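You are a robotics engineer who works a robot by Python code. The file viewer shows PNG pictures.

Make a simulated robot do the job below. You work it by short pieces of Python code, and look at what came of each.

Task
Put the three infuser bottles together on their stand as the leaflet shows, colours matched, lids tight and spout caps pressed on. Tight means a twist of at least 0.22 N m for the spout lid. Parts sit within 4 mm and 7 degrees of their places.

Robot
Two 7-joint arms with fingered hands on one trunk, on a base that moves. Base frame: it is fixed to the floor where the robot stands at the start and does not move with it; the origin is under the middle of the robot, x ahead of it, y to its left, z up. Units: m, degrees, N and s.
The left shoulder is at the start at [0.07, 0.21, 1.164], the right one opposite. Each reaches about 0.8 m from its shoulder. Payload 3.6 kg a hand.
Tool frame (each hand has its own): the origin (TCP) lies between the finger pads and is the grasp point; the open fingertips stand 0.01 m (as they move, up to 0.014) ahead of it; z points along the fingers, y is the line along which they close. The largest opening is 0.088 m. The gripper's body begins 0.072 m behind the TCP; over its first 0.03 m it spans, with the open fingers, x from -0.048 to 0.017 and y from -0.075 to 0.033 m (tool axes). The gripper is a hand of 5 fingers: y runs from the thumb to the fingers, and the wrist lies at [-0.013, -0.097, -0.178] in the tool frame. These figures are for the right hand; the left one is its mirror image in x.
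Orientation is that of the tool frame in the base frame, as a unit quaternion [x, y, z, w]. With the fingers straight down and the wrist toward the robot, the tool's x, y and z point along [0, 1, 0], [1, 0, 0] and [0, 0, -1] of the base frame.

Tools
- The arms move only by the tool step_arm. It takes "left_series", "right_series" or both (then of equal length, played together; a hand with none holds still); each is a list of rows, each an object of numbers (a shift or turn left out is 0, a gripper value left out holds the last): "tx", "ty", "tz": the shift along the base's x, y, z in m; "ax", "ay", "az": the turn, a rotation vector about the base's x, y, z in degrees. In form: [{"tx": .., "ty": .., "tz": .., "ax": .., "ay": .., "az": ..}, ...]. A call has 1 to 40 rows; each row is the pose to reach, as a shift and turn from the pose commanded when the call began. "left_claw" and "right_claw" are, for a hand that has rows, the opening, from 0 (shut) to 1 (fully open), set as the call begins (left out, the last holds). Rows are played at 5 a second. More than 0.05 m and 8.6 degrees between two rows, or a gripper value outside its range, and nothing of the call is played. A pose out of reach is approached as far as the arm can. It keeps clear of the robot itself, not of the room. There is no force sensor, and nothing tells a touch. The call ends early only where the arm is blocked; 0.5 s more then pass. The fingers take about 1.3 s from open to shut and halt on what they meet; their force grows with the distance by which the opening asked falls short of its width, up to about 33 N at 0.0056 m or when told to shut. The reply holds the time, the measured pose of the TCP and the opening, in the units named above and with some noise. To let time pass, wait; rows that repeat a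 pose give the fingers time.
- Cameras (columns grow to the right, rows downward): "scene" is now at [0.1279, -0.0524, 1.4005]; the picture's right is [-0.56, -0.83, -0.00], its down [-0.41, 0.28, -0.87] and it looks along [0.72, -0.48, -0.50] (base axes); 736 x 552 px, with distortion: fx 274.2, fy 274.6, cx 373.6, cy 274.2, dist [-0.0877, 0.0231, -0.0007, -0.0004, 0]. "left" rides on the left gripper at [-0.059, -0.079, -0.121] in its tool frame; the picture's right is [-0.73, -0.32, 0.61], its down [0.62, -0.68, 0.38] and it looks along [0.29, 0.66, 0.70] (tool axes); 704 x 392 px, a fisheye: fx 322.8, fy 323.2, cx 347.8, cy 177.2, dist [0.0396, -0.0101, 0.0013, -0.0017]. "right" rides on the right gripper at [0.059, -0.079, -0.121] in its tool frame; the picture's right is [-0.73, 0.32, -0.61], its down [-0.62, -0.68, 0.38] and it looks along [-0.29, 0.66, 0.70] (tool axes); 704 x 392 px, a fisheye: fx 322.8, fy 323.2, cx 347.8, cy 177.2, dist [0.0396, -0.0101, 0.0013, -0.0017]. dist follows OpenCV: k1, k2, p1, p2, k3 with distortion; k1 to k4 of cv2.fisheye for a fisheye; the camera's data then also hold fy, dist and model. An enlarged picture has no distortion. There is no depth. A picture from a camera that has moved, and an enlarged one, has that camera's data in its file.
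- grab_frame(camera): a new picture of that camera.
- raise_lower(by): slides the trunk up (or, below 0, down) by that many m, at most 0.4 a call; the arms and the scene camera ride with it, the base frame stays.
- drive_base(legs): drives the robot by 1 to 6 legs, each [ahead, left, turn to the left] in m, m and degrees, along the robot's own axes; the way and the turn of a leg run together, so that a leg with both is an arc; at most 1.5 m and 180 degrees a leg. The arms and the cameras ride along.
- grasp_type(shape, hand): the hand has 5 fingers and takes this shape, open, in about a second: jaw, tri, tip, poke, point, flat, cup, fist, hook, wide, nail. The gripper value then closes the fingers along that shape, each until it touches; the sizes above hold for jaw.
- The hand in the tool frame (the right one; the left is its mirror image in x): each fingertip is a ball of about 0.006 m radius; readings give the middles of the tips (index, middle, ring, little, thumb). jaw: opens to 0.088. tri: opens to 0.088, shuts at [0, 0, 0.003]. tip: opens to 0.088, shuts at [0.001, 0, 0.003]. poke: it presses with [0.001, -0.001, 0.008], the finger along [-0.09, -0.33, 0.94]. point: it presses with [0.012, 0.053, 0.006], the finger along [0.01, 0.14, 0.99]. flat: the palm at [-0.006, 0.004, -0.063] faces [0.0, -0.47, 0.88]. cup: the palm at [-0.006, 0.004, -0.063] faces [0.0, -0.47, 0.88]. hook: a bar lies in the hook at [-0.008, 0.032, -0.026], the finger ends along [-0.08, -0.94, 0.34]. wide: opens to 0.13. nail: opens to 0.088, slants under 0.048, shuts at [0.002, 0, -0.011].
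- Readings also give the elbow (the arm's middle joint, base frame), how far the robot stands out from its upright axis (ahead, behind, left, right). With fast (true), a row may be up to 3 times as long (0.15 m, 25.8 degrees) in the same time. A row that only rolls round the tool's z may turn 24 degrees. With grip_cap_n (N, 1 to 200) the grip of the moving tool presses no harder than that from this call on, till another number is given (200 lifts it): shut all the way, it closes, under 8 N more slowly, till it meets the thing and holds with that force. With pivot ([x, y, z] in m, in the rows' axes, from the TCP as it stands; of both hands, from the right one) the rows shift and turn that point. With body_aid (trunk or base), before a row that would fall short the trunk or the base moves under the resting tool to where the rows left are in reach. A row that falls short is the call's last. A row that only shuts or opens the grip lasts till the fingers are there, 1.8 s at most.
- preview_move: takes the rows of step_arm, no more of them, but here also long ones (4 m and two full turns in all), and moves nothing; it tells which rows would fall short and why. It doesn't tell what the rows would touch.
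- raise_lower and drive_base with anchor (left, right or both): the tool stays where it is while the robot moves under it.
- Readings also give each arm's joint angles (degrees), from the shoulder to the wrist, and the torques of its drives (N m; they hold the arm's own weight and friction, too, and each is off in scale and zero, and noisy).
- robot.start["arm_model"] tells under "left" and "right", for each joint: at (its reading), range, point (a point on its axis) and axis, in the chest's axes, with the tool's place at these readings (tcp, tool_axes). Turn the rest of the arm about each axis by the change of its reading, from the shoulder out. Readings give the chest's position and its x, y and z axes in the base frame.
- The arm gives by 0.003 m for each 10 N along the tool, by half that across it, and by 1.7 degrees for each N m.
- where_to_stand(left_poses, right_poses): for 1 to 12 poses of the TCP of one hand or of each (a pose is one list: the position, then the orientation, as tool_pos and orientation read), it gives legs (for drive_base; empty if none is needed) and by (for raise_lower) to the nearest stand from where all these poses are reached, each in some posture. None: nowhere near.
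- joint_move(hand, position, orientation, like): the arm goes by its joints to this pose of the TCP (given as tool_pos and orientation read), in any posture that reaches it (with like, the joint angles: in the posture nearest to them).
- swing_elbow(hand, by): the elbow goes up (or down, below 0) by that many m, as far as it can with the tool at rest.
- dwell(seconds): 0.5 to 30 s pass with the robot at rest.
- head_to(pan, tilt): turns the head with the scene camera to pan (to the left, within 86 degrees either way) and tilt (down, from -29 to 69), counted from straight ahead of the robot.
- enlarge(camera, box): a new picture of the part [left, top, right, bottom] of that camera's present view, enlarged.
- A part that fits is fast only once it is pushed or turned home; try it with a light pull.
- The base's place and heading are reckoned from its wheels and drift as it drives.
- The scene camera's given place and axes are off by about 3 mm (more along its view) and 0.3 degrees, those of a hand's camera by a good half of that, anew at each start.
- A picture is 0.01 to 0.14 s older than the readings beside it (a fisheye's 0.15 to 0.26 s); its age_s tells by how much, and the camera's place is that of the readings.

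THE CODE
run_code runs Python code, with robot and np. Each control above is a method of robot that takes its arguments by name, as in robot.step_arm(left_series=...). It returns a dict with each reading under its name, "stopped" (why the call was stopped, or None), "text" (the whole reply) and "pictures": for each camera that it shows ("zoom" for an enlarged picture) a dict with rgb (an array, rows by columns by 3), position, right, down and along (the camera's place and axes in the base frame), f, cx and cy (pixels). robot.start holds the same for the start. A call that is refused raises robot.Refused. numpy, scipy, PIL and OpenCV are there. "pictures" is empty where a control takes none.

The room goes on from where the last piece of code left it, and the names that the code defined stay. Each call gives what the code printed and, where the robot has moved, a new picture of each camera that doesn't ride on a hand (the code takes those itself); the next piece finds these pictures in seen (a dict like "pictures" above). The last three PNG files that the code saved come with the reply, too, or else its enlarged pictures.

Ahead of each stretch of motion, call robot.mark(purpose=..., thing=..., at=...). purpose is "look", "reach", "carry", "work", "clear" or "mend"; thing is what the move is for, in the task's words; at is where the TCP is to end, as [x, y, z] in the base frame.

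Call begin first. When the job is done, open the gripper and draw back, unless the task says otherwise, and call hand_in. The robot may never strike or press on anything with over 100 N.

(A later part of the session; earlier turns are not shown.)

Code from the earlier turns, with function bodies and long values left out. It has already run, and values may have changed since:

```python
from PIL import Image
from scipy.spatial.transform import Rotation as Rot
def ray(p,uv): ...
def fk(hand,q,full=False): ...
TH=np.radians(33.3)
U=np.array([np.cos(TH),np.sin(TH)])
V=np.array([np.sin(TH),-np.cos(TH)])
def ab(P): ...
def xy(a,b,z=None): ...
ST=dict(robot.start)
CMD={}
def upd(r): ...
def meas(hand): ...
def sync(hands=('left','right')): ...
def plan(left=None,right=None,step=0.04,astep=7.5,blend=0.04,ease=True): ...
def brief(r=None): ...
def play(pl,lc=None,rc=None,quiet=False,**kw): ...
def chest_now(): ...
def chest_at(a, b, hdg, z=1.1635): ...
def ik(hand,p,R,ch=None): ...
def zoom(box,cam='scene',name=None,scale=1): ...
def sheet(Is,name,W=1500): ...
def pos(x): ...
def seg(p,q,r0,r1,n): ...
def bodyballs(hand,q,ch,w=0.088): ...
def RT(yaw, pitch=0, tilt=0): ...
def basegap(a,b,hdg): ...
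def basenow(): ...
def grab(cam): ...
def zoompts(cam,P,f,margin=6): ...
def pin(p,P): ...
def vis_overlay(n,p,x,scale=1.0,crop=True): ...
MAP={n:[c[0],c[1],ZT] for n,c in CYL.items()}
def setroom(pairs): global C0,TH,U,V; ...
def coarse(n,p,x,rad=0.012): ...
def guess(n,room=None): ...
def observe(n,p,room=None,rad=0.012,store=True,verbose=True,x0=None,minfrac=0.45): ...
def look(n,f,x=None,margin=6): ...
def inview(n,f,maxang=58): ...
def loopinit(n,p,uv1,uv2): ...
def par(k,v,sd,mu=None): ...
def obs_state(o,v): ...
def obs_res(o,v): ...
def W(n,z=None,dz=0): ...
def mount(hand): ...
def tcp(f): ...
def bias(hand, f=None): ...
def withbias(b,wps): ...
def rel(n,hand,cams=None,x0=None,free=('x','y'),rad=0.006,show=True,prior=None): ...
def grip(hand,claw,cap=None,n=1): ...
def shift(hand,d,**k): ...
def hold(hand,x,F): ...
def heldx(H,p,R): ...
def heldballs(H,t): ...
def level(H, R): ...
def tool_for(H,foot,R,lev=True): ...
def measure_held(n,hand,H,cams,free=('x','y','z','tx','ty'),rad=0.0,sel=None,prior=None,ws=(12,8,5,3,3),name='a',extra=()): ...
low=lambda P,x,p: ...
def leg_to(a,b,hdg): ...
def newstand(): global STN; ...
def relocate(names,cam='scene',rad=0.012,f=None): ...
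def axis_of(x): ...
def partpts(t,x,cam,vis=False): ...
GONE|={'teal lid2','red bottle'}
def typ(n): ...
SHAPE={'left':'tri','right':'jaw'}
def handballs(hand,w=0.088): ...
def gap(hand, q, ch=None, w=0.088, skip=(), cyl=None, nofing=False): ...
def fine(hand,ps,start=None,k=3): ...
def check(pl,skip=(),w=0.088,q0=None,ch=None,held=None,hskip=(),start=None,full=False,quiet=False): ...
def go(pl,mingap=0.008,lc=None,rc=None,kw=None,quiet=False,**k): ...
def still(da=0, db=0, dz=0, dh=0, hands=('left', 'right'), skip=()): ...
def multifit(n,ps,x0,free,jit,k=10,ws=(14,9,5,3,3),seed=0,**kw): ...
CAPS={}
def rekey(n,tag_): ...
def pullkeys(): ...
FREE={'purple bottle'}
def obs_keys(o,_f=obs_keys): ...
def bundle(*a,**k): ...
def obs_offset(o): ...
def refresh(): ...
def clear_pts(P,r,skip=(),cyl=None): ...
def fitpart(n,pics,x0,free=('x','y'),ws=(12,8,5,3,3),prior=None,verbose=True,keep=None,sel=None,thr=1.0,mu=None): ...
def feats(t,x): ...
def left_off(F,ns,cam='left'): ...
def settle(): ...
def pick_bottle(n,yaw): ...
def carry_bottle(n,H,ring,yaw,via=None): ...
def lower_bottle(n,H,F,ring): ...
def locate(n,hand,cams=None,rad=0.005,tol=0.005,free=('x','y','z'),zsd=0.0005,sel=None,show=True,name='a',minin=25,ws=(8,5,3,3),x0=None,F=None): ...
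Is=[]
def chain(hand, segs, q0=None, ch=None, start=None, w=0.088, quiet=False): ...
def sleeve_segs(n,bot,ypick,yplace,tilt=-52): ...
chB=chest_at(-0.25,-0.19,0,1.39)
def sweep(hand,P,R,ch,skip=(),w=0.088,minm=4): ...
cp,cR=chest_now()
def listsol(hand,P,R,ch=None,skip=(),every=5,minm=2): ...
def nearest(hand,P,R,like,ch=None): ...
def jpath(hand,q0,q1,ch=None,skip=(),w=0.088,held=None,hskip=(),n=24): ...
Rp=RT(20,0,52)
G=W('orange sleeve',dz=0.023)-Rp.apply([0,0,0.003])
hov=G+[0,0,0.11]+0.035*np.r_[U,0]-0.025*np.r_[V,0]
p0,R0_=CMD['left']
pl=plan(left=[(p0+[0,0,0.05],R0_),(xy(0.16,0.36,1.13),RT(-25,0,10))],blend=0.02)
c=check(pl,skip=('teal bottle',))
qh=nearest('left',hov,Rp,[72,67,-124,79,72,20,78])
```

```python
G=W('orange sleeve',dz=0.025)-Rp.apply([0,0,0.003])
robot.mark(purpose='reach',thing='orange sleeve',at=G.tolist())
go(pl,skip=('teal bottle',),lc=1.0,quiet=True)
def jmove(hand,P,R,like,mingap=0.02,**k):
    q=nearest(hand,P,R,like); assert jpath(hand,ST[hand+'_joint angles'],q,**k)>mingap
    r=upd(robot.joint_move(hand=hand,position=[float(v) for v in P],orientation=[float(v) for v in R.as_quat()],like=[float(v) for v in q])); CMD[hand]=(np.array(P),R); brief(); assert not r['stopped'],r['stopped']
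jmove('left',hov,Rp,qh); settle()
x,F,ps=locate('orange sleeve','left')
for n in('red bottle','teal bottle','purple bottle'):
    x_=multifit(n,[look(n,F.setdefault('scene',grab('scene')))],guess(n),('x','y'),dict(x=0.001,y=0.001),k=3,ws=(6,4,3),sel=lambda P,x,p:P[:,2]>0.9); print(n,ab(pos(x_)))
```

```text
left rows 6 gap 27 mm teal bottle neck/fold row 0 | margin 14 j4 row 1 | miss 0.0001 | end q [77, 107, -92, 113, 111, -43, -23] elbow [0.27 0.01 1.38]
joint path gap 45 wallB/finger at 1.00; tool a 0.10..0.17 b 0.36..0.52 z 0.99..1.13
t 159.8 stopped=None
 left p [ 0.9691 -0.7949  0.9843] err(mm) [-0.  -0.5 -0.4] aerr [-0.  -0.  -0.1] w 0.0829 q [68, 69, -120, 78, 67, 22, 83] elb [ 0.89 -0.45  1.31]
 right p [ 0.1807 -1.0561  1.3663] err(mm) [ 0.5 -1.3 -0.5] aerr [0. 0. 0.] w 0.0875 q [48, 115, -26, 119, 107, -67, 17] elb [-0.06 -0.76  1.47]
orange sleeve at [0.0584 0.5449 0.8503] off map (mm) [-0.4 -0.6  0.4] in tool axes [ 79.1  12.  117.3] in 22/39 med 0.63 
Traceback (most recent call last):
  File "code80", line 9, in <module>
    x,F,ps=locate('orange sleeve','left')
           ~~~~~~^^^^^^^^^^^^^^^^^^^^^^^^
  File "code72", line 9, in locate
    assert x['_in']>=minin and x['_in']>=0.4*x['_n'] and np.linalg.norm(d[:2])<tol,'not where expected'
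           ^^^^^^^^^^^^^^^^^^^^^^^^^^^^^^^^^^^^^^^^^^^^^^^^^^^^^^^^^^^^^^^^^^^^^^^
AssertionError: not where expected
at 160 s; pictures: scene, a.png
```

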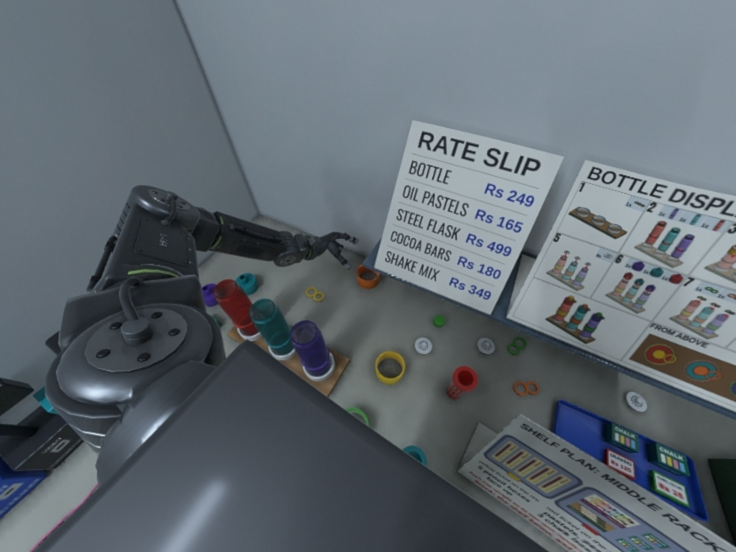

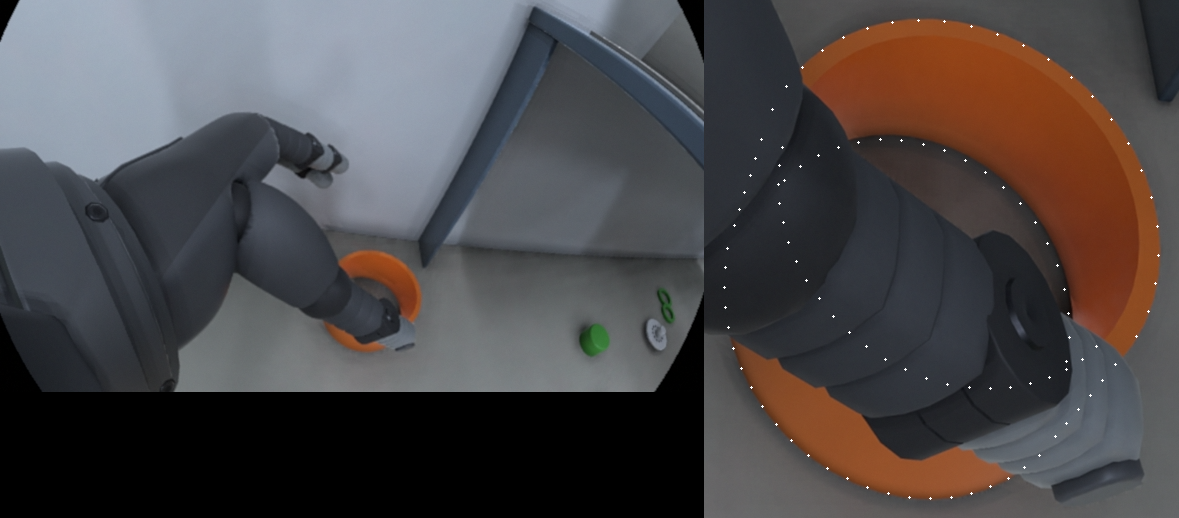

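```python
F={c:grab(c) for c in('left','scene')}
def ona(p,uv,a):
    d=ray(p,uv);o=np.array(p['position']); t=(a-ab(o)[0])/(d[:2]@U); return o+t*d
print('strut',[np.round(ab(ona(F['left'],uv,-0.008)),3) for uv in[(425,265),(422,240),(535,35),(556,42),(535,10)]])
CAPS['strut']=(np.array([-0.01,0.61,0.86]),np.array([-0.01,0.44,1.075]),0.018); CAPS['strut2']=(np.array([-0.785,0.61,0.86]),np.array([-0.785,0.44,1.075]),0.02)
for n in('red bottle','teal bottle','purple bottle'):
    x_=multifit(n,[look(n,F['scene'])],guess(n),('x','y'),dict(x=0.001,y=0.001),k=3,ws=(6,4,3),sel=lambda P,x,p:P[:,2]>0.9); print(n,ab(pos(x_))); MAP[n][:2]=ab(pos(x_))[:2]
refresh()
x,F,ps=locate('orange sleeve','left',('left','scene'),F=F,rad=0); b=bias('left',F['left']); G=pos(x)+[0,0,0.025]-Rp.apply([0,0,0.003])
pl=plan(left=withbias(b,[(G+[0,0,0.04],Rp),(G,Rp)]),step=0.02,blend=0.01); check(pl,skip=('!orange sleeve',),full=True)
```

```text
strut [array([-0.008,  0.602,  0.849]), array([-0.008,  0.632,  0.852]), array([-0.008,  0.625,  1.083]), array([-0.008,  0.6  ,  1.087]), array([-0.008,  0.638,  1.098])]
[69, 69, 68] 94 0.36
red bottle [0.26   0.2255 0.8675]
[66, 66, 66] 94 0.37
teal bottle [0.1441 0.2256 0.8675]
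[68, 68, 68] 104 0.63
purple bottle [0.0296 0.2251 0.8682]
orange sleeve at [0.0586 0.5448 0.8507] off map (mm) [-0.3 -0.4  0.8] in tool axes [ 79.   11.9 116.9] in 57/124 med 1.07 
left rows 8 gap 12 mm table/fold row 7 | margin 28 j3 row 0 | miss 0.0001 | end q [53, 46, -119, 48, 72, 33, 88] elbow [0.15 0.24 1.22]
    [67, 67, -119, 77, 68, 22, 82] 42 wallB/finger
    [65, 64, -118, 74, 70, 23, 81] 37 wallB/finger
    [62, 61, -117, 70, 72, 24, 80] 31 wallB/finger
    [60, 57, -117, 66, 73, 26, 81] 25 wallB/finger
    [58, 54, -117, 61, 73, 27, 82] 21 wallB/finger
    [56, 50, -118, 56, 72, 30, 84] 20 wallB/finger
    [54, 47, -118, 51, 72, 32, 87] 18 table/fold
    [53, 46, -119, 48, 72, 33, 88] 12 table/fold
at 160 s; pictures: a.png
```

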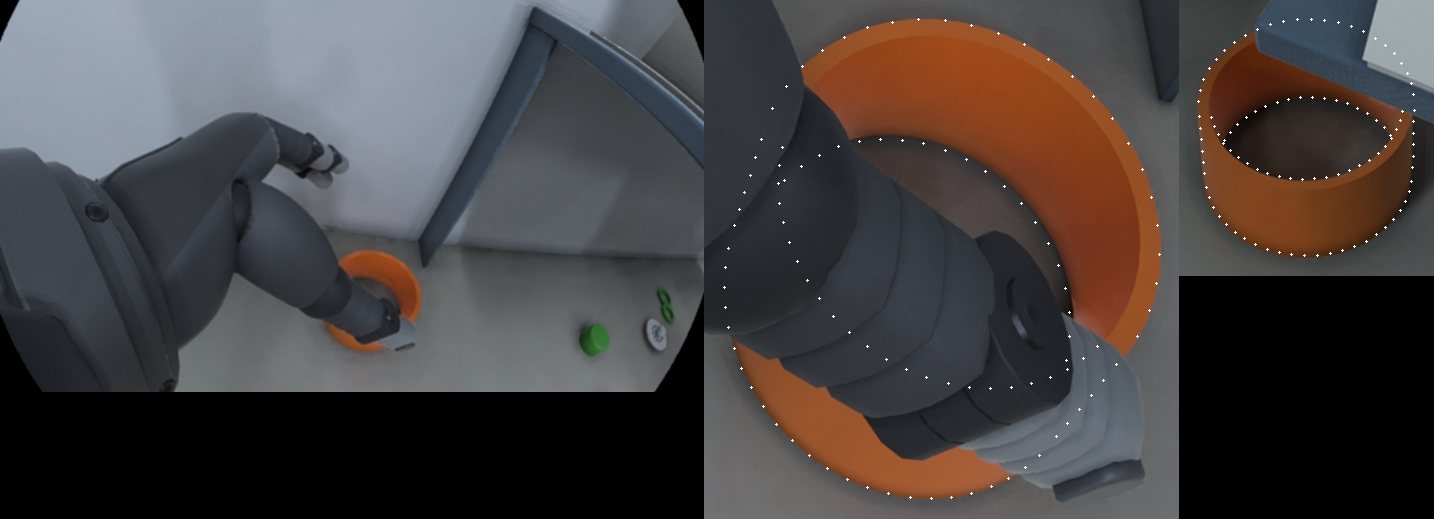

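```python
CAPS.clear()
go(pl,skip=('!orange sleeve',)); settle()
x,F,ps=locate('orange sleeve','left',('left',),rad=0.002,x0=x,zsd=0.002,minin=15); p,R=tcp(F['left']); print('axis off the TCP',R.inv().apply(np.r_[pos(x)[:2],p[2]]-p)*1000,p[2]-x['z'],ST['left_fingertips'])
```

```text
left rows 8 gap 12 mm table/fold row 7 | margin 28 j3 row 0 | miss 0.0001 | end q [53, 46, -119, 48, 72, 33, 88] elbow [0.15 0.24 1.22]
t 162.3 stopped=None
 left p [ 0.953  -0.8353  0.8774] err(mm) [-1.5 -0.2 -0.2] aerr [-0.3  0.1 -0.2] w 0.0829 q [52, 47, -117, 49, 70, 33, 88] elb [ 0.85 -0.53  1.22]
 right p [ 0.1792 -1.0557  1.3659] err(mm) [-1.  -0.9 -0.9] aerr [0. 0. 0.] w 0.0875 q [48, 116, -26, 119, 107, -67, 17] elb [-0.06 -0.76  1.47]
orange sleeve at [0.0577 0.5449 0.8503] off map (mm) [-0.6 -0.6 -0.4] in tool axes [20.3  1.6 18.7] in 11/22 med 0.92 
Traceback (most recent call last):
  File "code82", line 4, in <module>
    x,F,ps=locate('orange sleeve','left',('left',),rad=0.002,x0=x,zsd=0.002,minin=15); p,R=tcp(F['left']); print('axis off the TCP',R.inv().apply(np.r_[pos(x)[:2],p[2]]-p)*1000,p[2]-x['z'],ST['left_fingertips'])
           ~~~~~~^^^^^^^^^^^^^^^^^^^^^^^^^^^^^^^^^^^^^^^^^^^^^^^^^^^^^^^^^^^^^^^^^^^^
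  File "code72", line 9, in locate
    assert x['_in']>=minin and x['_in']>=0.4*x['_n'] and np.linalg.norm(d[:2])<tol,'not where expected'
           ^^^^^^^^^^^^^^^^^^^^^^^^^^^^^^^^^^^^^^^^^^^^^^^^^^^^^^^^^^^^^^^^^^^^^^^
AssertionError: not where expected
at 163 s; pictures: scene, a.png
```

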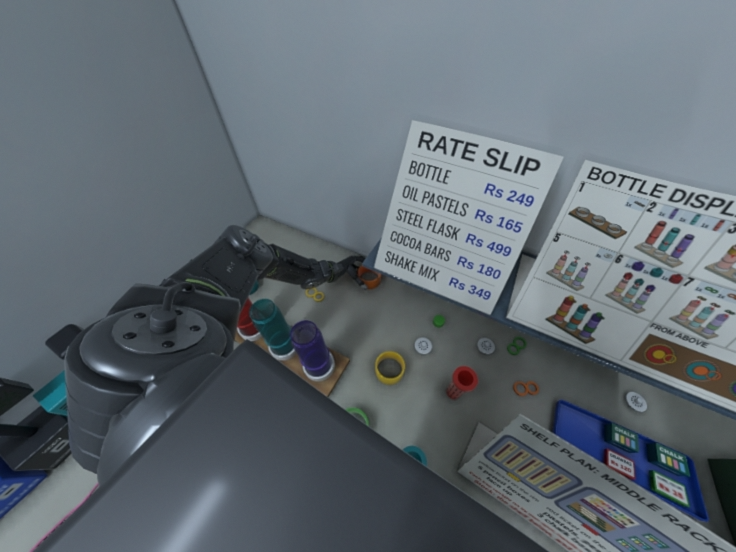

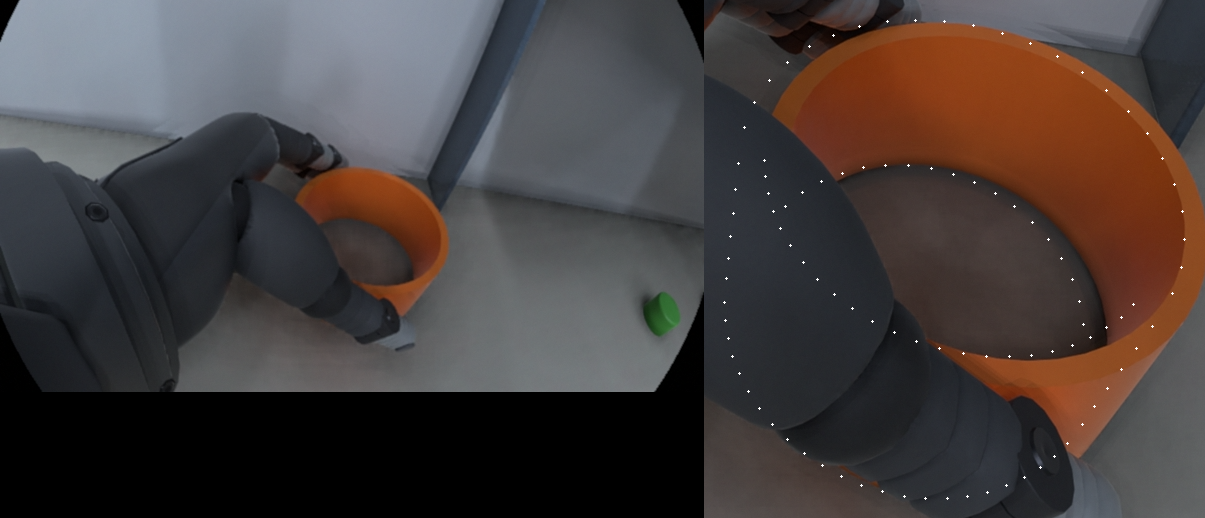

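```python
F={c:grab(c) for c in('left','scene')}
for c in F:
    p_=look('orange sleeve',F[c],margin=14); x=coarse('orange sleeve',p_,guess('orange sleeve'),0.009); x=multifit('orange sleeve',[p_],{**x,'tx':0,'ty':0},('x','y','z','tx','ty'),dict(x=0.001,y=0.001,z=0.001),k=5,prior={'z':0.002,'tx':0.05,'ty':0.05}); p,R=tcp(F['left'])
    print(c,ab(pos(x)),MAP['orange sleeve'],np.degrees([x['tx'],x['ty']]),'axis off the TCP',R.inv().apply(np.r_[pos(x)[:2],p[2]]-p)*1000,p[2]-x['z']); Is.append(vis_overlay('orange sleeve',p_,x))
sheet(Is[-2:]+[Image.fromarray(zoom([325,240,400,300])['rgb'])],'a'); print(ST['left_fingertips'])
```

```text
[43, 41, 39, 38, 37] 50 0.26
left [0.0528 0.5459 0.8495] [np.float64(0.05906758231705541), np.float64(0.5446052845368479), np.float64(0.8498912747947175)] [0.2365 0.7921] axis off the TCP [-4.4754  0.8335  5.7463] 0.028316448627791813
[66, 65, 65, 65, 58] 69 0.24
scene [0.0549 0.5454 0.8505] [np.float64(0.05906758231705541), np.float64(0.5446052845368479), np.float64(0.8498912747947175)] [-0.517  0.373] axis off the TCP [-3.1505  1.0539  4.0433] 0.027318062560742096
[[-0.0065, 0.0493, 0.0014], [0.0071, 0.0491, 0.0038], [0.0209, -0.0056, -0.0476], [0.0297, -0.0072, -0.0516], [0.0006, -0.0496, 0.0013]]
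at 163 s; pictures: a.png
```

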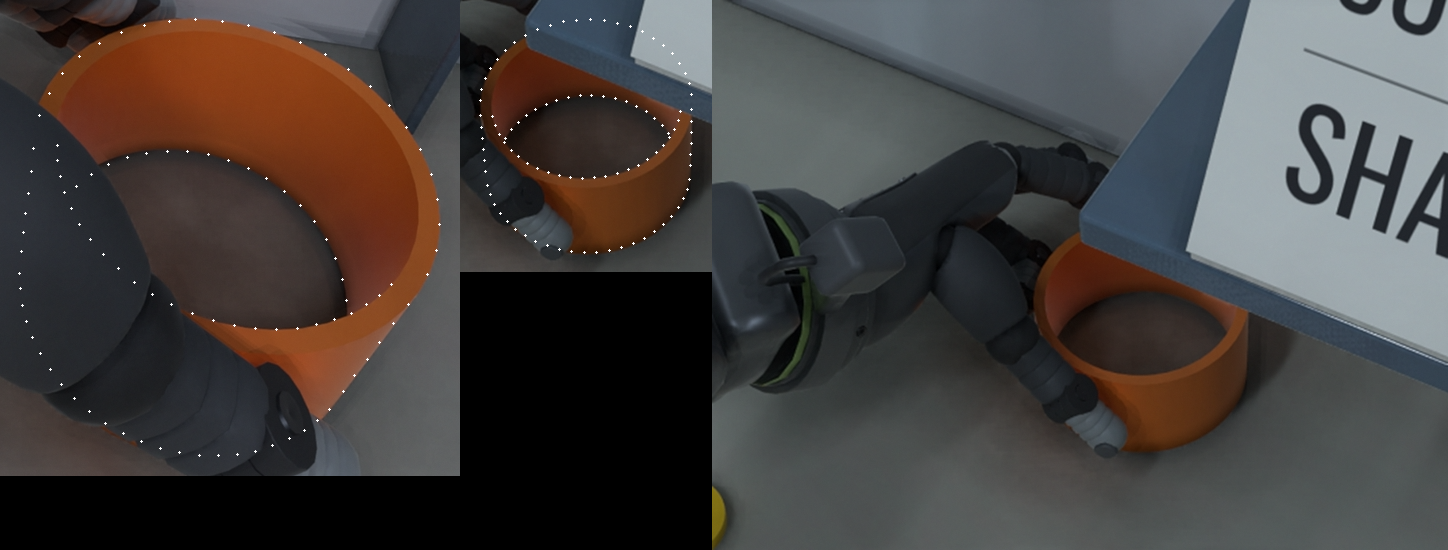

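```python
grip('left',0,12)
def held1(n,hand,x0,cam=None,F=None,k=5,jit=None,free=('x','y','z','tx','ty'),prior=None,sel=None,ws=(10,6,4,3),rad=0):
    cam=cam or hand; F=F or {c:grab(c) for c in {cam,hand}}
    if isinstance(x0,dict) and 'c' in x0: x0=heldx(x0,*tcp(F[hand]))
    x0={'tx':0,'ty':0,**x0}; p_=look(n,F[cam],x0,margin=10)
    if rad: x0=coarse(n,p_,x0,rad)
    fr=list(free)+(['yaw'] if typ(n)=='loop' else [])
    x=multifit(n,[p_],x0,fr,jit or dict(x=0.001,y=0.001,z=0.001,tx=0.01,ty=0.01),k=k,prior={'z':0.003,'tx':0.1,'ty':0.1,'yaw':1,**(prior or {})},sel=sel,ws=ws); H=hold(hand,x,F)
    print(' ',cam,n,'room',ab(pos(x)),'lean',np.round(np.degrees([x['tx'],x['ty']]),2),'in tool',np.round(H['c']*1000,1),np.round(H['ax'],3),'sd',{k:round(float(v),2) for k,v in x['_sd'].items()},('yaw %.1f'%np.degrees(x['yaw']-TH)) if 'yaw' in x else '')
    return x,H,F,vis_overlay(n,p_,x)
x,H,F,I=held1('orange sleeve','left',{**x,'tx':0,'ty':0}); sheet([Image.fromarray(F['left']['rgb']),I],'a')
GONE.add('orange sleeve'); FREE.add('orange sleeve'); refresh(); hb=heldballs(H,'sleeve')
p0,R0_=CMD['left']; ua=np.r_[U,0]; vb=np.r_[V,0]
mid=(xy(0.16,0.42,1.13),RT(40,0,52))
pl=plan(left=[(p0+[0,0,0.05],R0_),(p0+[0,0,0.13]+0.035*ua-0.03*vb,R0_),mid],blend=0.025); c=check(pl,held={'left':hb},hskip=('table',),w=0.075,full=True)
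for st in[(-0.25,-0.19,0),(-0.25,-0.19,5),(-0.25,-0.19,-5)]:
    a0,b0,h0=basenow(); chN=chest_at(*st,1.39); pp,RR=fk('left',c['left']); s=(chN[1]@pp+chN[0],Rot.from_matrix(chN[1]@RR)); print(st,ab(s[0]),basegap(*st))
    top=tool_for(H,W('teal bottle',dz=0.207),RT(55,0,52)); end=tool_for(H,W('teal bottle',dz=0.074),RT(55,0,52))
    chain('left',[('carry',[(top[0]+[0,0,0.012],top[1]),top],(),hb),('down',[end],('!teal bottle',),None)],q0=c,ch=chN,start=s,w=0.075)
```

```text
t 164.0 width 0.069 tips [[-0.0074, 0.0417, 0.004], [0.0077, 0.0422, 0.0036], [0.0208, -0.006, -0.0484], [0.0297, -0.0072, -0.0525], [0.0004, -0.0392, 0.0034]] torq [12.01, 5.9, 3.2, -2.16, 0.15, 0.78, 0.01] None
[40, 40, 40, 40, 26] 58 0.55
  left orange sleeve room [0.0543 0.5457 0.8514] lean [-0.45  0.4 ] in tool [17.3  1.1 20.8] [-0.788 -0.013 -0.615] sd {'x': 0.06, 'y': 0.12, 'z': 0.13, 'tx': 1.89, 'ty': 1.4} 
left rows 10 gap 22 mm table/fold row 0 | margin 15 j5 row 9 | miss 0.0001 | end q [56, 107, -92, 119, 149, 13, 4] elbow [0.27 0.02 1.4 ] | held gap 35 bracket row 0
    [55, 51, -116, 56, 71, 29, 84] 26 wallB/finger
    [59, 57, -114, 66, 72, 24, 80] 29 wallB/finger
    [63, 64, -114, 75, 70, 21, 79] 40 wallB/finger
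    [68, 71, -116, 82, 67, 19, 81] 52 wallB/finger
    [69, 78, -113, 90, 71, 14, 76] 69 wallB/finger
    [66, 86, -107, 98, 90, 11, 56] 75 red bottle neck/wrist
    [67, 93, -106, 106, 117, 10, 31] 81 red bottle neck/wrist
    [62, 99, -100, 113, 138, 11, 11] 96 red bottle neck/wrist
    [58, 104, -94, 117, 146, 13, 5] 109 red bottle neck/palm
    [56, 107, -92, 119, 149, 13, 4] 113 red bottle neck/palm
(-0.25, -0.19, 0) [0.1932 0.2349 1.1515] 0.036000000000000004
  carry    left rows 3 gap 25 mm teal bottle neck/finger row 2 | margin 10 j5 row 1 | miss 0.0000 | end q [50, 99, -97, 128, 152, 40, 3] elbow [ 0.27 -0.14  1.4 ] | held gap 12 teal bottle neck row 2
  down     left rows 5 gap 12 mm red bottle/finger row 3 | margin 14 j5 row 0 | miss 0.0001 | end q [42, 78, -106, 105, 133, 48, 24] elbow [ 0.26 -0.07  1.32]
(-0.25, -0.19, 5) [0.2285 0.1946 1.1515] 0.022489859079090457
  carry    left rows 3 gap 25 mm teal bottle neck/finger row 2 | margin 4 j5 row 1 | miss 0.0001 | end q [47, 92, -90, 126, 159, 39, -5] elbow [ 0.27 -0.16  1.38] | held gap 12 teal bottle neck row 2
  down     left rows 5 gap 12 mm red bottle/finger row 3 | margin 7 j5 row 0 | miss 0.0001 | end q [37, 74, -96, 104, 136, 43, 16] elbow [ 0.26 -0.1   1.3 ]
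(-0.25, -0.19, -5) [0.1545 0.2719 1.1515] 0.046484737131278736
  carry    left rows 3 gap 25 mm teal bottle neck/finger row 2 | margin 15 j5 row 0 | miss 0.0000 | end q [54, 105, -106, 129, 146, 40, 10] elbow [ 0.26 -0.12  1.41] | held gap 12 teal bottle neck row 2
  down     left rows 5 gap 12 mm red bottle/finger row 4 | margin 17 j4 row 0 | miss 0.0000 | end q [47, 82, -118, 106, 131, 53, 31] elbow [ 0.25 -0.04  1.33]
at 164 s; pictures: scene, a.png
```

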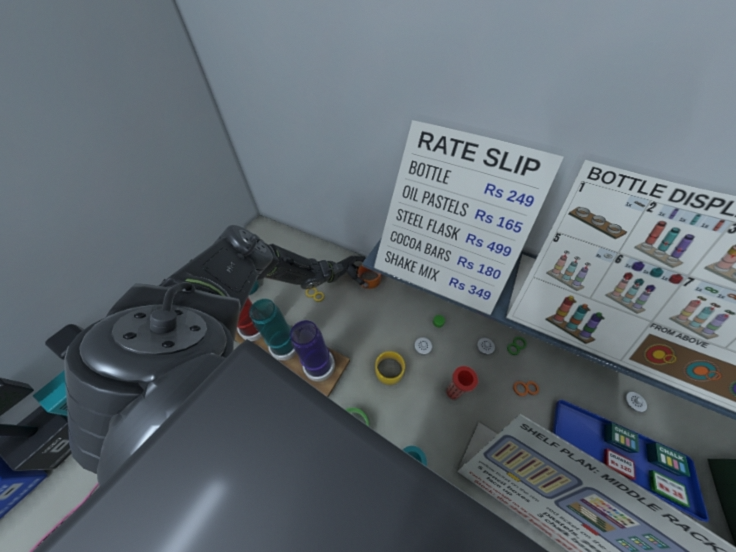

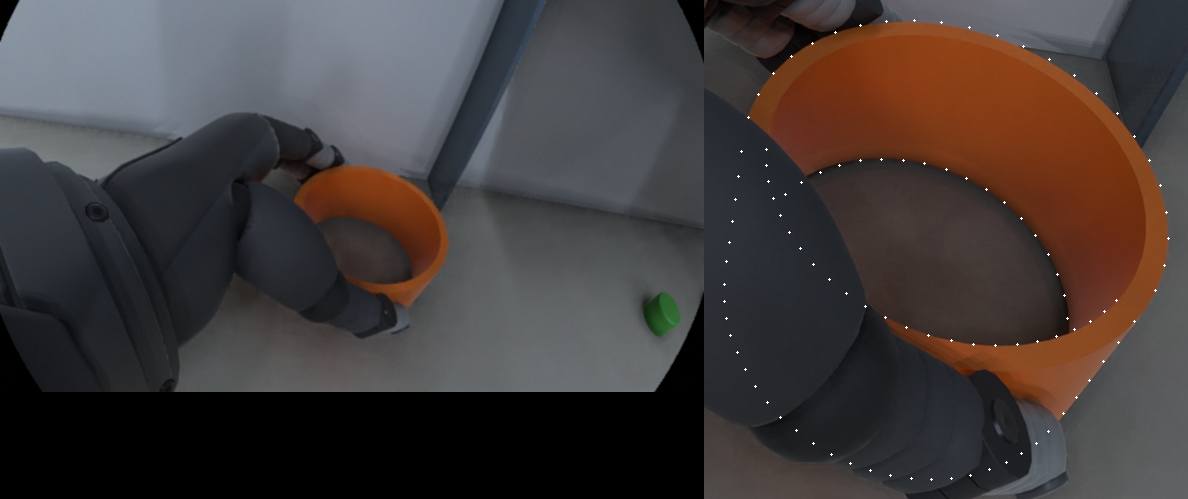

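```python
def handballs(hand,w=0.088):
    y=w/2+0.006; B=[];N=[]; sh=SHAPE[hand]; nf={'jaw':4,'wide':4,'tri':2}.get(sh,1)
    def add(n,b): B.append(b);N.extend([n]*len(b))
    for i,(x,dz) in enumerate(((0.006,0),(-0.008,0),(-0.023,-0.002),(-0.036,-0.015))):
        if i<nf:
            m=(x*1.02,0.25*0.05+0.75*y+0.004,-0.035+dz/2); add('finger',seg((x,y,0.003+dz),m,0.0065,0.009,4)); add('finger',seg(m,(x*1.02,0.02,-0.08),0.009,0.012,4))
        else:
            add('fold',seg((x,0.02,-0.08),(x,0.02,-0.033+dz/2),0.011,0.009,4)); add('fold',seg((x,0.02,-0.033+dz/2),(x*0.9,0.0,-0.034+dz/2),0.009,0.008,3)); add('fold',seg((x*0.88,-0.005,-0.046),(x*0.88,-0.005,-0.046),0.0065,0.0065,1))
    add('thumb',seg((0,-y,0.003),(0,-0.5*y-0.02,-0.045),0.0065,0.011,5)); add('thumb',seg((0,-0.5*y-0.02,-0.05),(0,-0.05,-0.1),0.014,0.022,4))
    for x in(-0.028,-0.002): add('palm',seg((x,0.005,-0.088),(x,-0.05,-0.125),0.02,0.024,4))
    add('wrist',seg((-0.013,-0.055,-0.125),(-0.013,-0.097,-0.178),0.034,0.047,4))
    add('cam',seg((0.062,-0.087,-0.13),(0.03,-0.085,-0.15),0.022,0.014,3))
    B=np.vstack(B)
    if hand=='left': B[:,0]*=-1
    return B,N
print(gap('left',ST['left_joint angles'],w=0.075), 'check of the folded fingers against the held sleeve:',min(np.linalg.norm(np.cross(b[:3]-H['c'],H['ax']))-b[3]-0.0375 for b,n in zip(*handballs('left',0.075)) if n=='fold'))
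def slv(n,bot,yp,yq,tilt=52):
    Rp=RT(yp,0,tilt); Rq=RT(yq,0,tilt); zh=Rp.apply([0,0,1.])*[1,1,0]; zh/=np.linalg.norm(zh); G=W(n,dz=0.026)-0.007*zh; Hs=dict(c=Rp.inv().apply(W(n)-G),ax=Rp.inv().apply([0,0,1.]))
    return G,Rp,heldballs(Hs,'sleeve'),tool_for(Hs,W(bot,dz=0.207),Rq),tool_for(Hs,W(bot,dz=0.074),Rq),zh
def back(pose,d): 
    zh=pose[1].apply([0,0,1.])*[1,1,0]; zh/=np.linalg.norm(zh); return (pose[0]-d*zh,pose[1])
def up(pose,d): return (pose[0]+[0,0,d],pose[1])
for st in[(-0.25,-0.19,-5),(-0.25,-0.22,0)]:
    chN=chest_at(*st,1.39); pp,RR=fk('left',c['left']); s=(chN[1]@pp+chN[0],Rot.from_matrix(chN[1]@RR)); print(st)
    top=tool_for(H,W('teal bottle',dz=0.207),RT(65,0,52)); end=tool_for(H,W('teal bottle',dz=0.074),RT(65,0,52))
    Gy,Ry,hby,topy,endy,zy=slv('yellow sleeve','red bottle',50,65); Gg,Rg,hbg,topg,endg,zg=slv('green sleeve','purple bottle',60,65)
    chain('left',[('carry',[up(top,0.012),top],(),hb),('down',[end],('!teal bottle',),None),
      ('to yellow',[up(back(end,0.01),0.01),up(back(top,0.01),0.02),(xy(-0.06,0.27,1.11),Ry),(xy(-0.125,0.30,1.0),Ry),(Gy,Ry)],('!teal bottle','!yellow sleeve'),None),
      ('carry',[up((Gy,Ry),0.13),(xy(-0.07,0.27,1.12),Ry),up(topy,0.015),topy],('!yellow sleeve',),hby),('down',[endy],('!red bottle',),None),
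      ('to green',[up(back(endy,0.01),0.01),up(back(topy,0.01),0.02),(xy(-0.06,0.17,1.11),Rg),(xy(-0.115,0.14,1.0),Rg),(Gg,Rg)],('!red bottle','!green sleeve'),None),
      ('carry',[up((Gg,Rg),0.13),(xy(-0.07,0.17,1.11),Rg),up(topg,0.015),topg],('!green sleeve',),hbg),('down',[endg],('!purple bottle',),None)],q0=c,ch=chN,start=s,w=0.085)
```

```text
(0.014191333161638404, 'table', np.str_('finger')) check of the folded fingers against the held sleeve: 0.000612946308454855
(-0.25, -0.19, -5)
  carry    left rows 5 gap 28 mm teal bottle neck/finger row 4 | margin 7 j5 row 3 | miss 0.0000 | end q [50, 102, -102, 133, 155, 55, 7] elbow [ 0.26 -0.11  1.41] | held gap 12 teal bottle neck row 4
  down     left rows 5 gap 12 mm red bottle/finger row 3 | margin 10 j5 row 0 | miss 0.0001 | end q [42, 80, -112, 110, 142, 62, 26] elbow [ 0.25 -0.03  1.32]
  to yellow left rows 17 gap 11 mm red bottle/finger row 0 | margin 0 j5 row 8 | miss 0.0031 | end q [5, 29, -52, 86, 134, 48, -19] elbow [ 0.08 -0.05  1.11]
  carry    left rows 17 gap 22 mm table/finger row 0 | margin 0 j5 row 8 | miss 0.0338 | end q [92, 117, -129, 115, 160, 24, -10] elbow [ 0.25 -0.2   1.37] | held gap 12 red bottle neck row 16
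  down     left rows 5 gap 38 mm teal bottle/thumb row 3 | margin 0 j3 row 4 | miss 0.0001 | end q [72, 82, -147, 93, 130, 51, 49] elbow [ 0.25 -0.03  1.35]
  to green left rows 20 gap 10 mm purple bottle neck/finger row 11 | margin 0 j4 row 9 | miss 0.0299 | end q [-20, 29, -50, 101, 115, 65, -10] elbow [ 0.09 -0.17  1.12]
  carry    left rows 11 gap 15 mm purple bottle neck/finger row 7 | margin 0 j4 row 6 | miss 0.0257 | end q [-6, 81, -44, 143, 159, 80, -9] elbow [ 0.25 -0.06  1.32] | held gap 12 purple bottle neck row 10
  down     left rows 5 gap 10 mm teal bottle/finger row 3 | margin 2 j6 row 0 | miss 0.0001 | end q [-8, 62, -52, 118, 143, 69, -4] elbow [ 0.22 -0.09  1.23]
(-0.25, -0.22, 0)
  carry    left rows 5 gap 28 mm teal bottle neck/finger row 4 | margin 0 j5 row 4 | miss 0.0000 | end q [-23, 94, -23, 128, 164, 54, 2] elbow [ 0.27 -0.12  1.39] | held gap 12 teal bottle neck row 4
  down     left rows 5 gap 12 mm red bottle/finger row 4 | margin 1 j5 row 0 | miss 0.0000 | end q [-16, 63, -29, 105, 148, 42, -10] elbow [ 0.23 -0.17  1.24]
  to yellow left rows 17 gap -16 mm purple bottle neck/fold row 16 | margin 0 j1 row 7 | miss 0.2239 | end q [-66, 141, 11, 119, 164, 35, 34] elbow [0.15 0.08 1.46]
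  carry    left rows 17 gap -13 mm purple bottle neck/fold row 0 | margin 0 j1 row 0 | miss 0.2152 | end q [-31, 113, -31, 111, 143, 44, 43] elbow [ 0.25 -0.08  1.47] | held gap 12 red bottle neck row 16
  down     left rows 5 gap 38 mm teal bottle/thumb row 2 | margin 21 j1 row 1 | miss 0.0000 | end q [-17, 71, -28, 89, 135, 27, 14] elbow [ 0.25 -0.16  1.28]
  to green left rows 20 gap -3 mm purple bottle/finger row 19 | margin 0 j4 row 11 | miss 0.2166 | end q [-66, 147, 1, 134, 164, 49, 44] elbow [0.13 0.09 1.47]
  carry    left rows 11 gap -0 mm purple bottle/finger row 0 | margin 0 j1 row 0 | miss 0.2088 | end q [-64, 146, -5, 135, 164, 79, 52] elbow [0.14 0.09 1.47] | held gap 12 purple bottle neck row 10
  down     left rows 5 gap -19 mm teal bottle neck/finger row 3 | margin 0 j5 row 0 | miss 0.1098 | end q [-66, 147, -6, 125, 164, 57, 54] elbow [0.13 0.09 1.47]
at 164 s; pictures: none, as the robot has not moved
```

```python
pl=plan(left=[(p0+[0,0,0.05],R0_),(p0+[0,0,0.13]+0.035*ua-0.03*vb,R0_),(xy(0.13,0.50,1.125),R0_)],blend=0.025); c=check(pl,held={'left':hb},hskip=('table',),w=0.075)
for st in[(-0.25,-0.23,0),(-0.25,-0.23,-5),(-0.27,-0.23,5)]:
    chN=chest_at(*st,1.39); pp,RR=fk('left',c['left']); s=(chN[1]@pp+chN[0],Rot.from_matrix(chN[1]@RR)); print(st,ab(s[0]))
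    top=tool_for(H,W('teal bottle',dz=0.207),RT(65,0,52)); end=tool_for(H,W('teal bottle',dz=0.074),RT(65,0,52)); t2=up(top,0.04)
    qd=nearest('left',*t2,[-25,35,15,120,20,-50,80],chN); print(np.round(qd)); jpath('left',c['left'],qd,chN,held=hb,w=0.075)
    Gy,Ry,hby,topy,endy,zy=slv('yellow sleeve','red bottle',55,65); Gg,Rg,hbg,topg,endg,zg=slv('green sleeve','purple bottle',60,60)
    chain('left',[('carry',[top],(),hb),('down',[end],('!teal bottle',),None),
      ('to yellow',[up(back(end,0.01),0.01),up(back(top,0.01),0.02),(xy(-0.07,0.29,1.125),Ry),(xy(-0.13,0.30,1.0),Ry),(Gy,Ry)],('!teal bottle','!yellow sleeve'),None),
      ('carry',[up((Gy,Ry),0.13),(xy(-0.08,0.29,1.125),Ry),up(topy,0.015),topy],('!yellow sleeve',),hby),('down',[endy],('!red bottle',),None),
      ('to green',[up(back(endy,0.01),0.01),up(back(topy,0.01),0.02),(xy(-0.08,0.22,1.115),Rg),(xy(-0.12,0.15,1.0),Rg),(Gg,Rg)],('!red bottle','!green sleeve'),None),
      ('carry',[up((Gg,Rg),0.13),(xy(-0.08,0.22,1.11),Rg),up(topg,0.015),topg],('!green sleeve',),hbg),('down',[endg],('!purple bottle',),None)],q0={'left':qd},ch=chN,start=t2,w=0.085)
```

```text
left rows 8 gap 24 mm table/finger row 0 | margin 0 j3 row 7 | miss 0.0001 | end q [120, 90, -147, 97, -21, 12, 166] elbow [0.26 0.1  1.36] | held gap 35 bracket row 0
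(-0.25, -0.23, 0) [0.1704 0.2772 1.1466]
[-22.  34.  22. 131.  15. -58.  94.]
joint path gap 63 teal bottle neck/finger at 1.00; tool a -0.10..0.17 b 0.22..0.36 z 1.14..1.25 held 50 teal bottle neck
  carry    left rows 1 gap 28 mm teal bottle neck/finger row 0 | margin 15 j4 row 0 | miss 0.0001 | end q [-24, 30, 19, 126, 11, -51, 94] elbow [ 0.13 -0.24  1.14] | held gap 12 teal bottle neck row 0
  down     left rows 5 gap 12 mm red bottle/finger row 4 | margin 19 j4 row 0 | miss 0.0000 | end q [-22, 21, 12, 104, 1, -28, 92] elbow [ 0.08 -0.24  1.12]
  to yellow left rows 18 gap 11 mm red bottle/finger row 1 | margin 12 j4 row 6 | miss 0.0001 | end q [-1, -2, -14, 75, -56, -26, 128] elbow [-0.05 -0.14  1.08]
  carry    left rows 17 gap 22 mm table/finger row 0 | margin 12 j6 row 6 | miss 0.0001 | end q [-29, 43, 30, 109, 32, -37, 85] elbow [ 0.18 -0.24  1.19] | held gap 12 red bottle neck row 16
  down     left rows 5 gap 38 mm teal bottle/thumb row 4 | margin 36 j4 row 0 | miss 0.0001 | end q [-21, 36, 16, 88, 28, -17, 79] elbow [ 0.15 -0.22  1.15]
  to green left rows 21 gap 11 mm table/finger row 20 | margin 6 j4 row 11 | miss 0.0001 | end q [-31, -3, -13, 97, -78, -26, 145] elbow [-0.06 -0.29  1.11]
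  carry    left rows 11 gap 22 mm table/finger row 0 | margin 6 j4 row 8 | miss 0.0001 | end q [-20, 21, 4, 134, -4, -58, 94] elbow [ 0.07 -0.23  1.11] | held gap 12 purple bottle neck row 10
  down     left rows 5 gap 8 mm teal bottle/finger row 4 | margin 11 j4 row 0 | miss 0.0000 | end q [-22, 13, 2, 111, -15, -32, 98] elbow [ 0.03 -0.25  1.1 ]
(-0.25, -0.23, -5) [0.1246 0.3119 1.1466]
[-25.  23.  33. 133.  19. -59.  83.]
joint path gap 46 signs1/finger at 0.22; tool a -0.18..0.15 b 0.22..0.37 z 1.14..1.29 held 42 signs1
  carry    left rows 1 gap 28 mm teal bottle neck/finger row 0 | margin 13 j4 row 0 | miss 0.0001 | end q [-26, 20, 30, 128, 16, -52, 82] elbow [ 0.08 -0.23  1.12] | held gap 12 teal bottle neck row 0
  down     left rows 5 gap 12 mm red bottle/finger row 3 | margin 17 j4 row 0 | miss 0.0001 | end q [-25, 14, 23, 105, 11, -28, 78] elbow [ 0.05 -0.23  1.11]
  to yellow left rows 18 gap 11 mm red bottle/finger row 1 | margin 9 j4 row 6 | miss 0.0001 | end q [-5, -10, 3, 78, -52, -18, 111] elbow [-0.1  -0.15  1.09]
  carry    left rows 17 gap 22 mm table/finger row 0 | margin 12 j4 row 8 | miss 0.0001 | end q [-30, 33, 41, 111, 38, -40, 72] elbow [ 0.15 -0.23  1.17] | held gap 12 red bottle neck row 16
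  down     left rows 5 gap 38 mm teal bottle/thumb row 2 | margin 35 j4 row 0 | miss 0.0001 | end q [-25, 30, 27, 89, 39, -18, 64] elbow [ 0.13 -0.22  1.15]
  to green left rows 21 gap 11 mm table/finger row 20 | margin 0 j2 row 20 | miss 0.0001 | end q [-33, -23, 8, 98, -90, -6, 142] elbow [-0.15 -0.29  1.14]
  carry    left rows 11 gap 22 mm table/finger row 0 | margin 0 j2 row 0 | miss 0.0001 | end q [-25, 16, 13, 137, -2, -56, 89] elbow [ 0.05 -0.23  1.11] | held gap 12 purple bottle neck row 10
  down     left rows 5 gap 8 mm teal bottle/finger row 3 | margin 9 j4 row 0 | miss 0.0000 | end q [-26, 8, 10, 113, -11, -30, 91] elbow [ 0.01 -0.25  1.11]
(-0.27, -0.23, 5) [0.1931 0.2386 1.1466]
[-15.  35.  16. 126.  17. -58.  91.]
joint path gap 63 teal bottle neck/finger at 1.00; tool a -0.05..0.19 b 0.22..0.35 z 1.14..1.25 held 50 teal bottle neck
  carry    left rows 1 gap 28 mm teal bottle neck/finger row 0 | margin 20 j4 row 0 | miss 0.0001 | end q [-16, 32, 14, 122, 14, -51, 90] elbow [ 0.11 -0.24  1.14] | held gap 12 teal bottle neck row 0
  down     left rows 5 gap 12 mm red bottle/finger row 3 | margin 24 j4 row 0 | miss 0.0001 | end q [-16, 23, 8, 100, 6, -28, 87] elbow [ 0.07 -0.24  1.11]
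  to yellow left rows 18 gap 11 mm red bottle/finger row 1 | margin 14 j6 row 9 | miss 0.0001 | end q [1, -4, -14, 71, -53, -22, 122] elbow [-0.08 -0.14  1.09]
  carry    left rows 17 gap 22 mm table/finger row 0 | margin 14 j6 row 6 | miss 0.0001 | end q [-18, 45, 22, 104, 35, -37, 80] elbow [ 0.17 -0.24  1.18] | held gap 12 red bottle neck row 16
  down     left rows 5 gap 38 mm teal bottle/thumb row 4 | margin 41 j4 row 0 | miss 0.0001 | end q [-12, 39, 8, 82, 34, -17, 73] elbow [ 0.14 -0.22  1.15]
  to green left rows 21 gap 11 mm table/finger row 20 | margin 9 j4 row 11 | miss 0.0001 | end q [-29, -5, -11, 96, -72, -19, 135] elbow [-0.09 -0.3   1.11]
  carry    left rows 11 gap 22 mm table/finger row 0 | margin 10 j4 row 8 | miss 0.0001 | end q [-14, 23, 0, 131, -1, -58, 92] elbow [ 0.06 -0.23  1.11] | held gap 12 purple bottle neck row 10
  down     left rows 5 gap 8 mm teal bottle/finger row 4 | margin 15 j4 row 0 | miss 0.0000 | end q [-18, 16, -2, 108, -11, -32, 94] elbow [ 0.02 -0.25  1.1 ]
at 164 s; pictures: none, as the robot has not moved
```

```python
robot.mark(purpose='carry',thing='orange sleeve',at=W('teal bottle',dz=0.10).tolist())
for yw in(24,27,30,33):
    pl=plan(left=[(p0+[0,0,0.05],R0_),(p0+[0,0,0.13]+0.035*ua-0.03*vb,R0_),(xy(0.13,0.50,1.135),RT(yw,0,52))],blend=0.025); c=check(pl,held={'left':hb},hskip=('table',),w=0.075)
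pl=plan(left=[(p0+[0,0,0.05],R0_),(p0+[0,0,0.13]+0.035*ua-0.03*vb,R0_),(xy(0.13,0.50,1.135),RT(27,0,52))],blend=0.025,step=0.035)
go(pl,held={'left':hb},hskip=('table',),w=0.075)
a0,b0,h0=basenow(); tgt=(-0.27,-0.23,5)
assert still(tgt[0]-a0,tgt[1]-b0,0,tgt[2]-h0)>0.03
print([round(basegap(a0+t*(tgt[0]-a0),b0+t*(tgt[1]-b0),h0+t*(tgt[2]-h0)),3) for t in np.linspace(0,1,6)])
```

```text
left rows 9 gap 23 mm table/finger row 0 | margin 0 j7 row 8 | miss 0.0067 | end q [9, 93, -36, 101, -22, 7, 171] elbow [0.26 0.09 1.37] | held gap 35 bracket row 0
left rows 9 gap 23 mm table/finger row 0 | margin 1 j7 row 7 | miss 0.0001 | end q [4, 94, -33, 103, -17, 2, 168] elbow [0.26 0.1  1.38] | held gap 35 bracket row 0
left rows 9 gap 23 mm table/finger row 0 | margin 31 j3 row 0 | miss 0.0001 | end q [60, 93, -86, 105, 55, -4, 95] elbow [0.27 0.09 1.36] | held gap 35 bracket row 0
left rows 9 gap 23 mm table/finger row 0 | margin 4 j5 row 7 | miss 0.0048 | end q [-4, 97, -28, 107, 159, 7, -2] elbow [0.26 0.1  1.39] | held gap 35 bracket row 0
left rows 10 gap 22 mm table/finger row 0 | margin 1 j3 row 8 | miss 0.0001 | end q [4, 94, -33, 103, -17, 2, 168] elbow [0.26 0.1  1.38] | held gap 35 bracket row 0
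t 166.5 stopped=None
 left p [ 0.9851 -0.7694  1.1085] err(mm) [ -1.3  -9.5 -26.5] aerr [ 0.2 -0.1 -1.2] w 0.0686 q [111, 88, -141, 99, 10, 3, 138] elb [ 0.87 -0.36  1.36]
 right p [ 0.1815 -1.0569  1.3666] err(mm) [ 1.3 -2.1 -0.2] aerr [-0.2  0.2 -0.1] w 0.0875 q [48, 115, -26, 119, 106, -67, 17] elb [-0.06 -0.76  1.47]
riding gap 33 ('red bottle neck', np.str_('fold'), 'left', np.float64(1.0))
[np.float64(0.028), np.float64(0.036), np.float64(0.042), np.float64(0.043), np.float64(0.042), np.float64(0.043)]
at 167 s; pictures: scene
```

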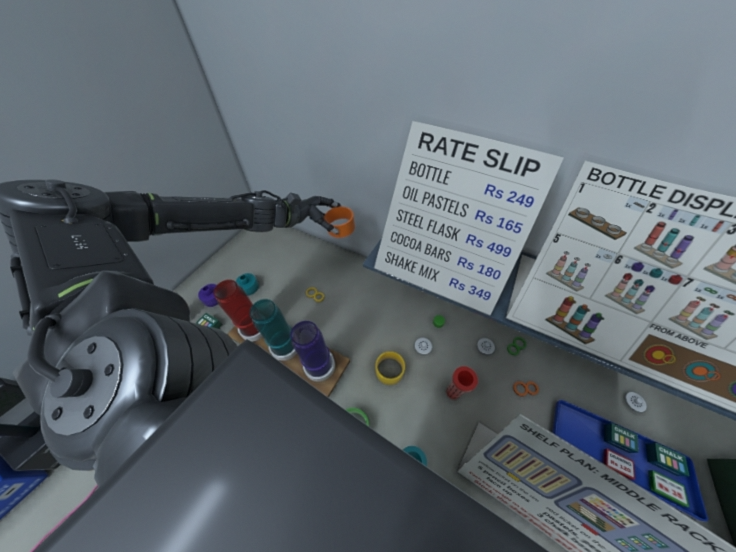

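```python
_play0=play
def play(pl,lc=None,rc=None,quiet=False,**kw):
    r=_play0(pl,lc,rc,quiet,**kw); globals()['LAST']=r
    extra=[l for l in r['text'].split('\n') if not l.startswith(('time_s','left_','right_','trunk travel','robot x','stands out','chest ','head pan'))]
    if extra: print('NOTE',extra)
    for hd in pl:
        e=np.linalg.norm(meas(hd)[0]-CMD[hd][0])
        if e>0.012: print('SHORT by %.3f'%e); sync((hd,)); r['stopped']=r['stopped'] or 'short'
    return r
sync()
r=upd(robot.raise_lower(by=0.03)); sync()
a0,b0,h0=basenow(); assert still(tgt[0]-a0,tgt[1]-b0,0,tgt[2]-h0)>0.04
r=upd(robot.drive_base(legs=[leg_to(*tgt)])); print(r['stopped']); settle(); newstand()
S=relocate(['yellow sleeve','green sleeve','green cap','disc1','yellow loop','red basket','yellow cap']); brief()
x,H,F,I=held1('orange sleeve','left',H); sheet([Image.fromarray(F['left']['rgb']),I],'a'); hb=heldballs(H,'sleeve')
top=tool_for(H,W('teal bottle',dz=0.207),RT(65,0,52)); t2=up(top,0.025)
for like in([-16,32,14,122,14,-51,90],[-20,50,5,122,0,-55,110]):
    qd=nearest('left',*t2,like); print(np.round(qd)); jpath('left',ST['left_joint angles'],qd,held=hb,w=0.075)
```

```text
riding gap 61 ('wallB', np.str_('finger'), 'left', np.float64(0.0))
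None
{'yellow sleeve': [-0.1, 0.1], 'green sleeve': [-0.1, -0.0], 'green cap': [-0.0, -0.2], 'disc1': [0.0, -0.1], 'yellow loop': [0.3, -0.0], 'red basket': [-0.0, -0.0], 'yellow cap': [-0.1, 0.2]} (np.float64(-0.2688), np.float64(-0.2299), np.float64(5.19))
t 170.7 stopped=None
 left p [ 0.895  -0.5218  1.1388] err(mm) [0. 0. 0.] aerr [0. 0. 0.] w 0.0686 q [116, 88, -146, 99, 9, 3, 140] elb [ 0.72 -0.14  1.39]
 right p [ 0.1524 -0.9432  1.3959] err(mm) [0. 0. 0.] aerr [0. 0. 0.] w 0.0875 q [48, 115, -26, 119, 107, -67, 17] elb [-0.13 -0.69  1.5 ]
[40, 38, 36, 36, 18] 51 0.3
  left orange sleeve room [0.1828 0.2561 1.1114] lean [0.17 5.25] in tool [15.7  2.9 24.1] [-0.731 -0.027 -0.682] sd {'x': 0.09, 'y': 0.22, 'z': 0.22, 'tx': 1.83, 'ty': 1.69} 
[-14.  35.  14. 125.  16. -62.  89.]
joint path gap 49 teal bottle neck/finger at 1.00; tool a -0.06..0.19 b 0.22..0.34 z 1.13..1.21 held 36 teal bottle neck
[-18.  53.   7. 125.  14. -57. 110.]
joint path gap 49 teal bottle neck/finger at 1.00; tool a 0.01..0.19 b 0.22..0.31 z 1.13..1.16 held 36 teal bottle neck
at 171 s; pictures: scene, a.png
```

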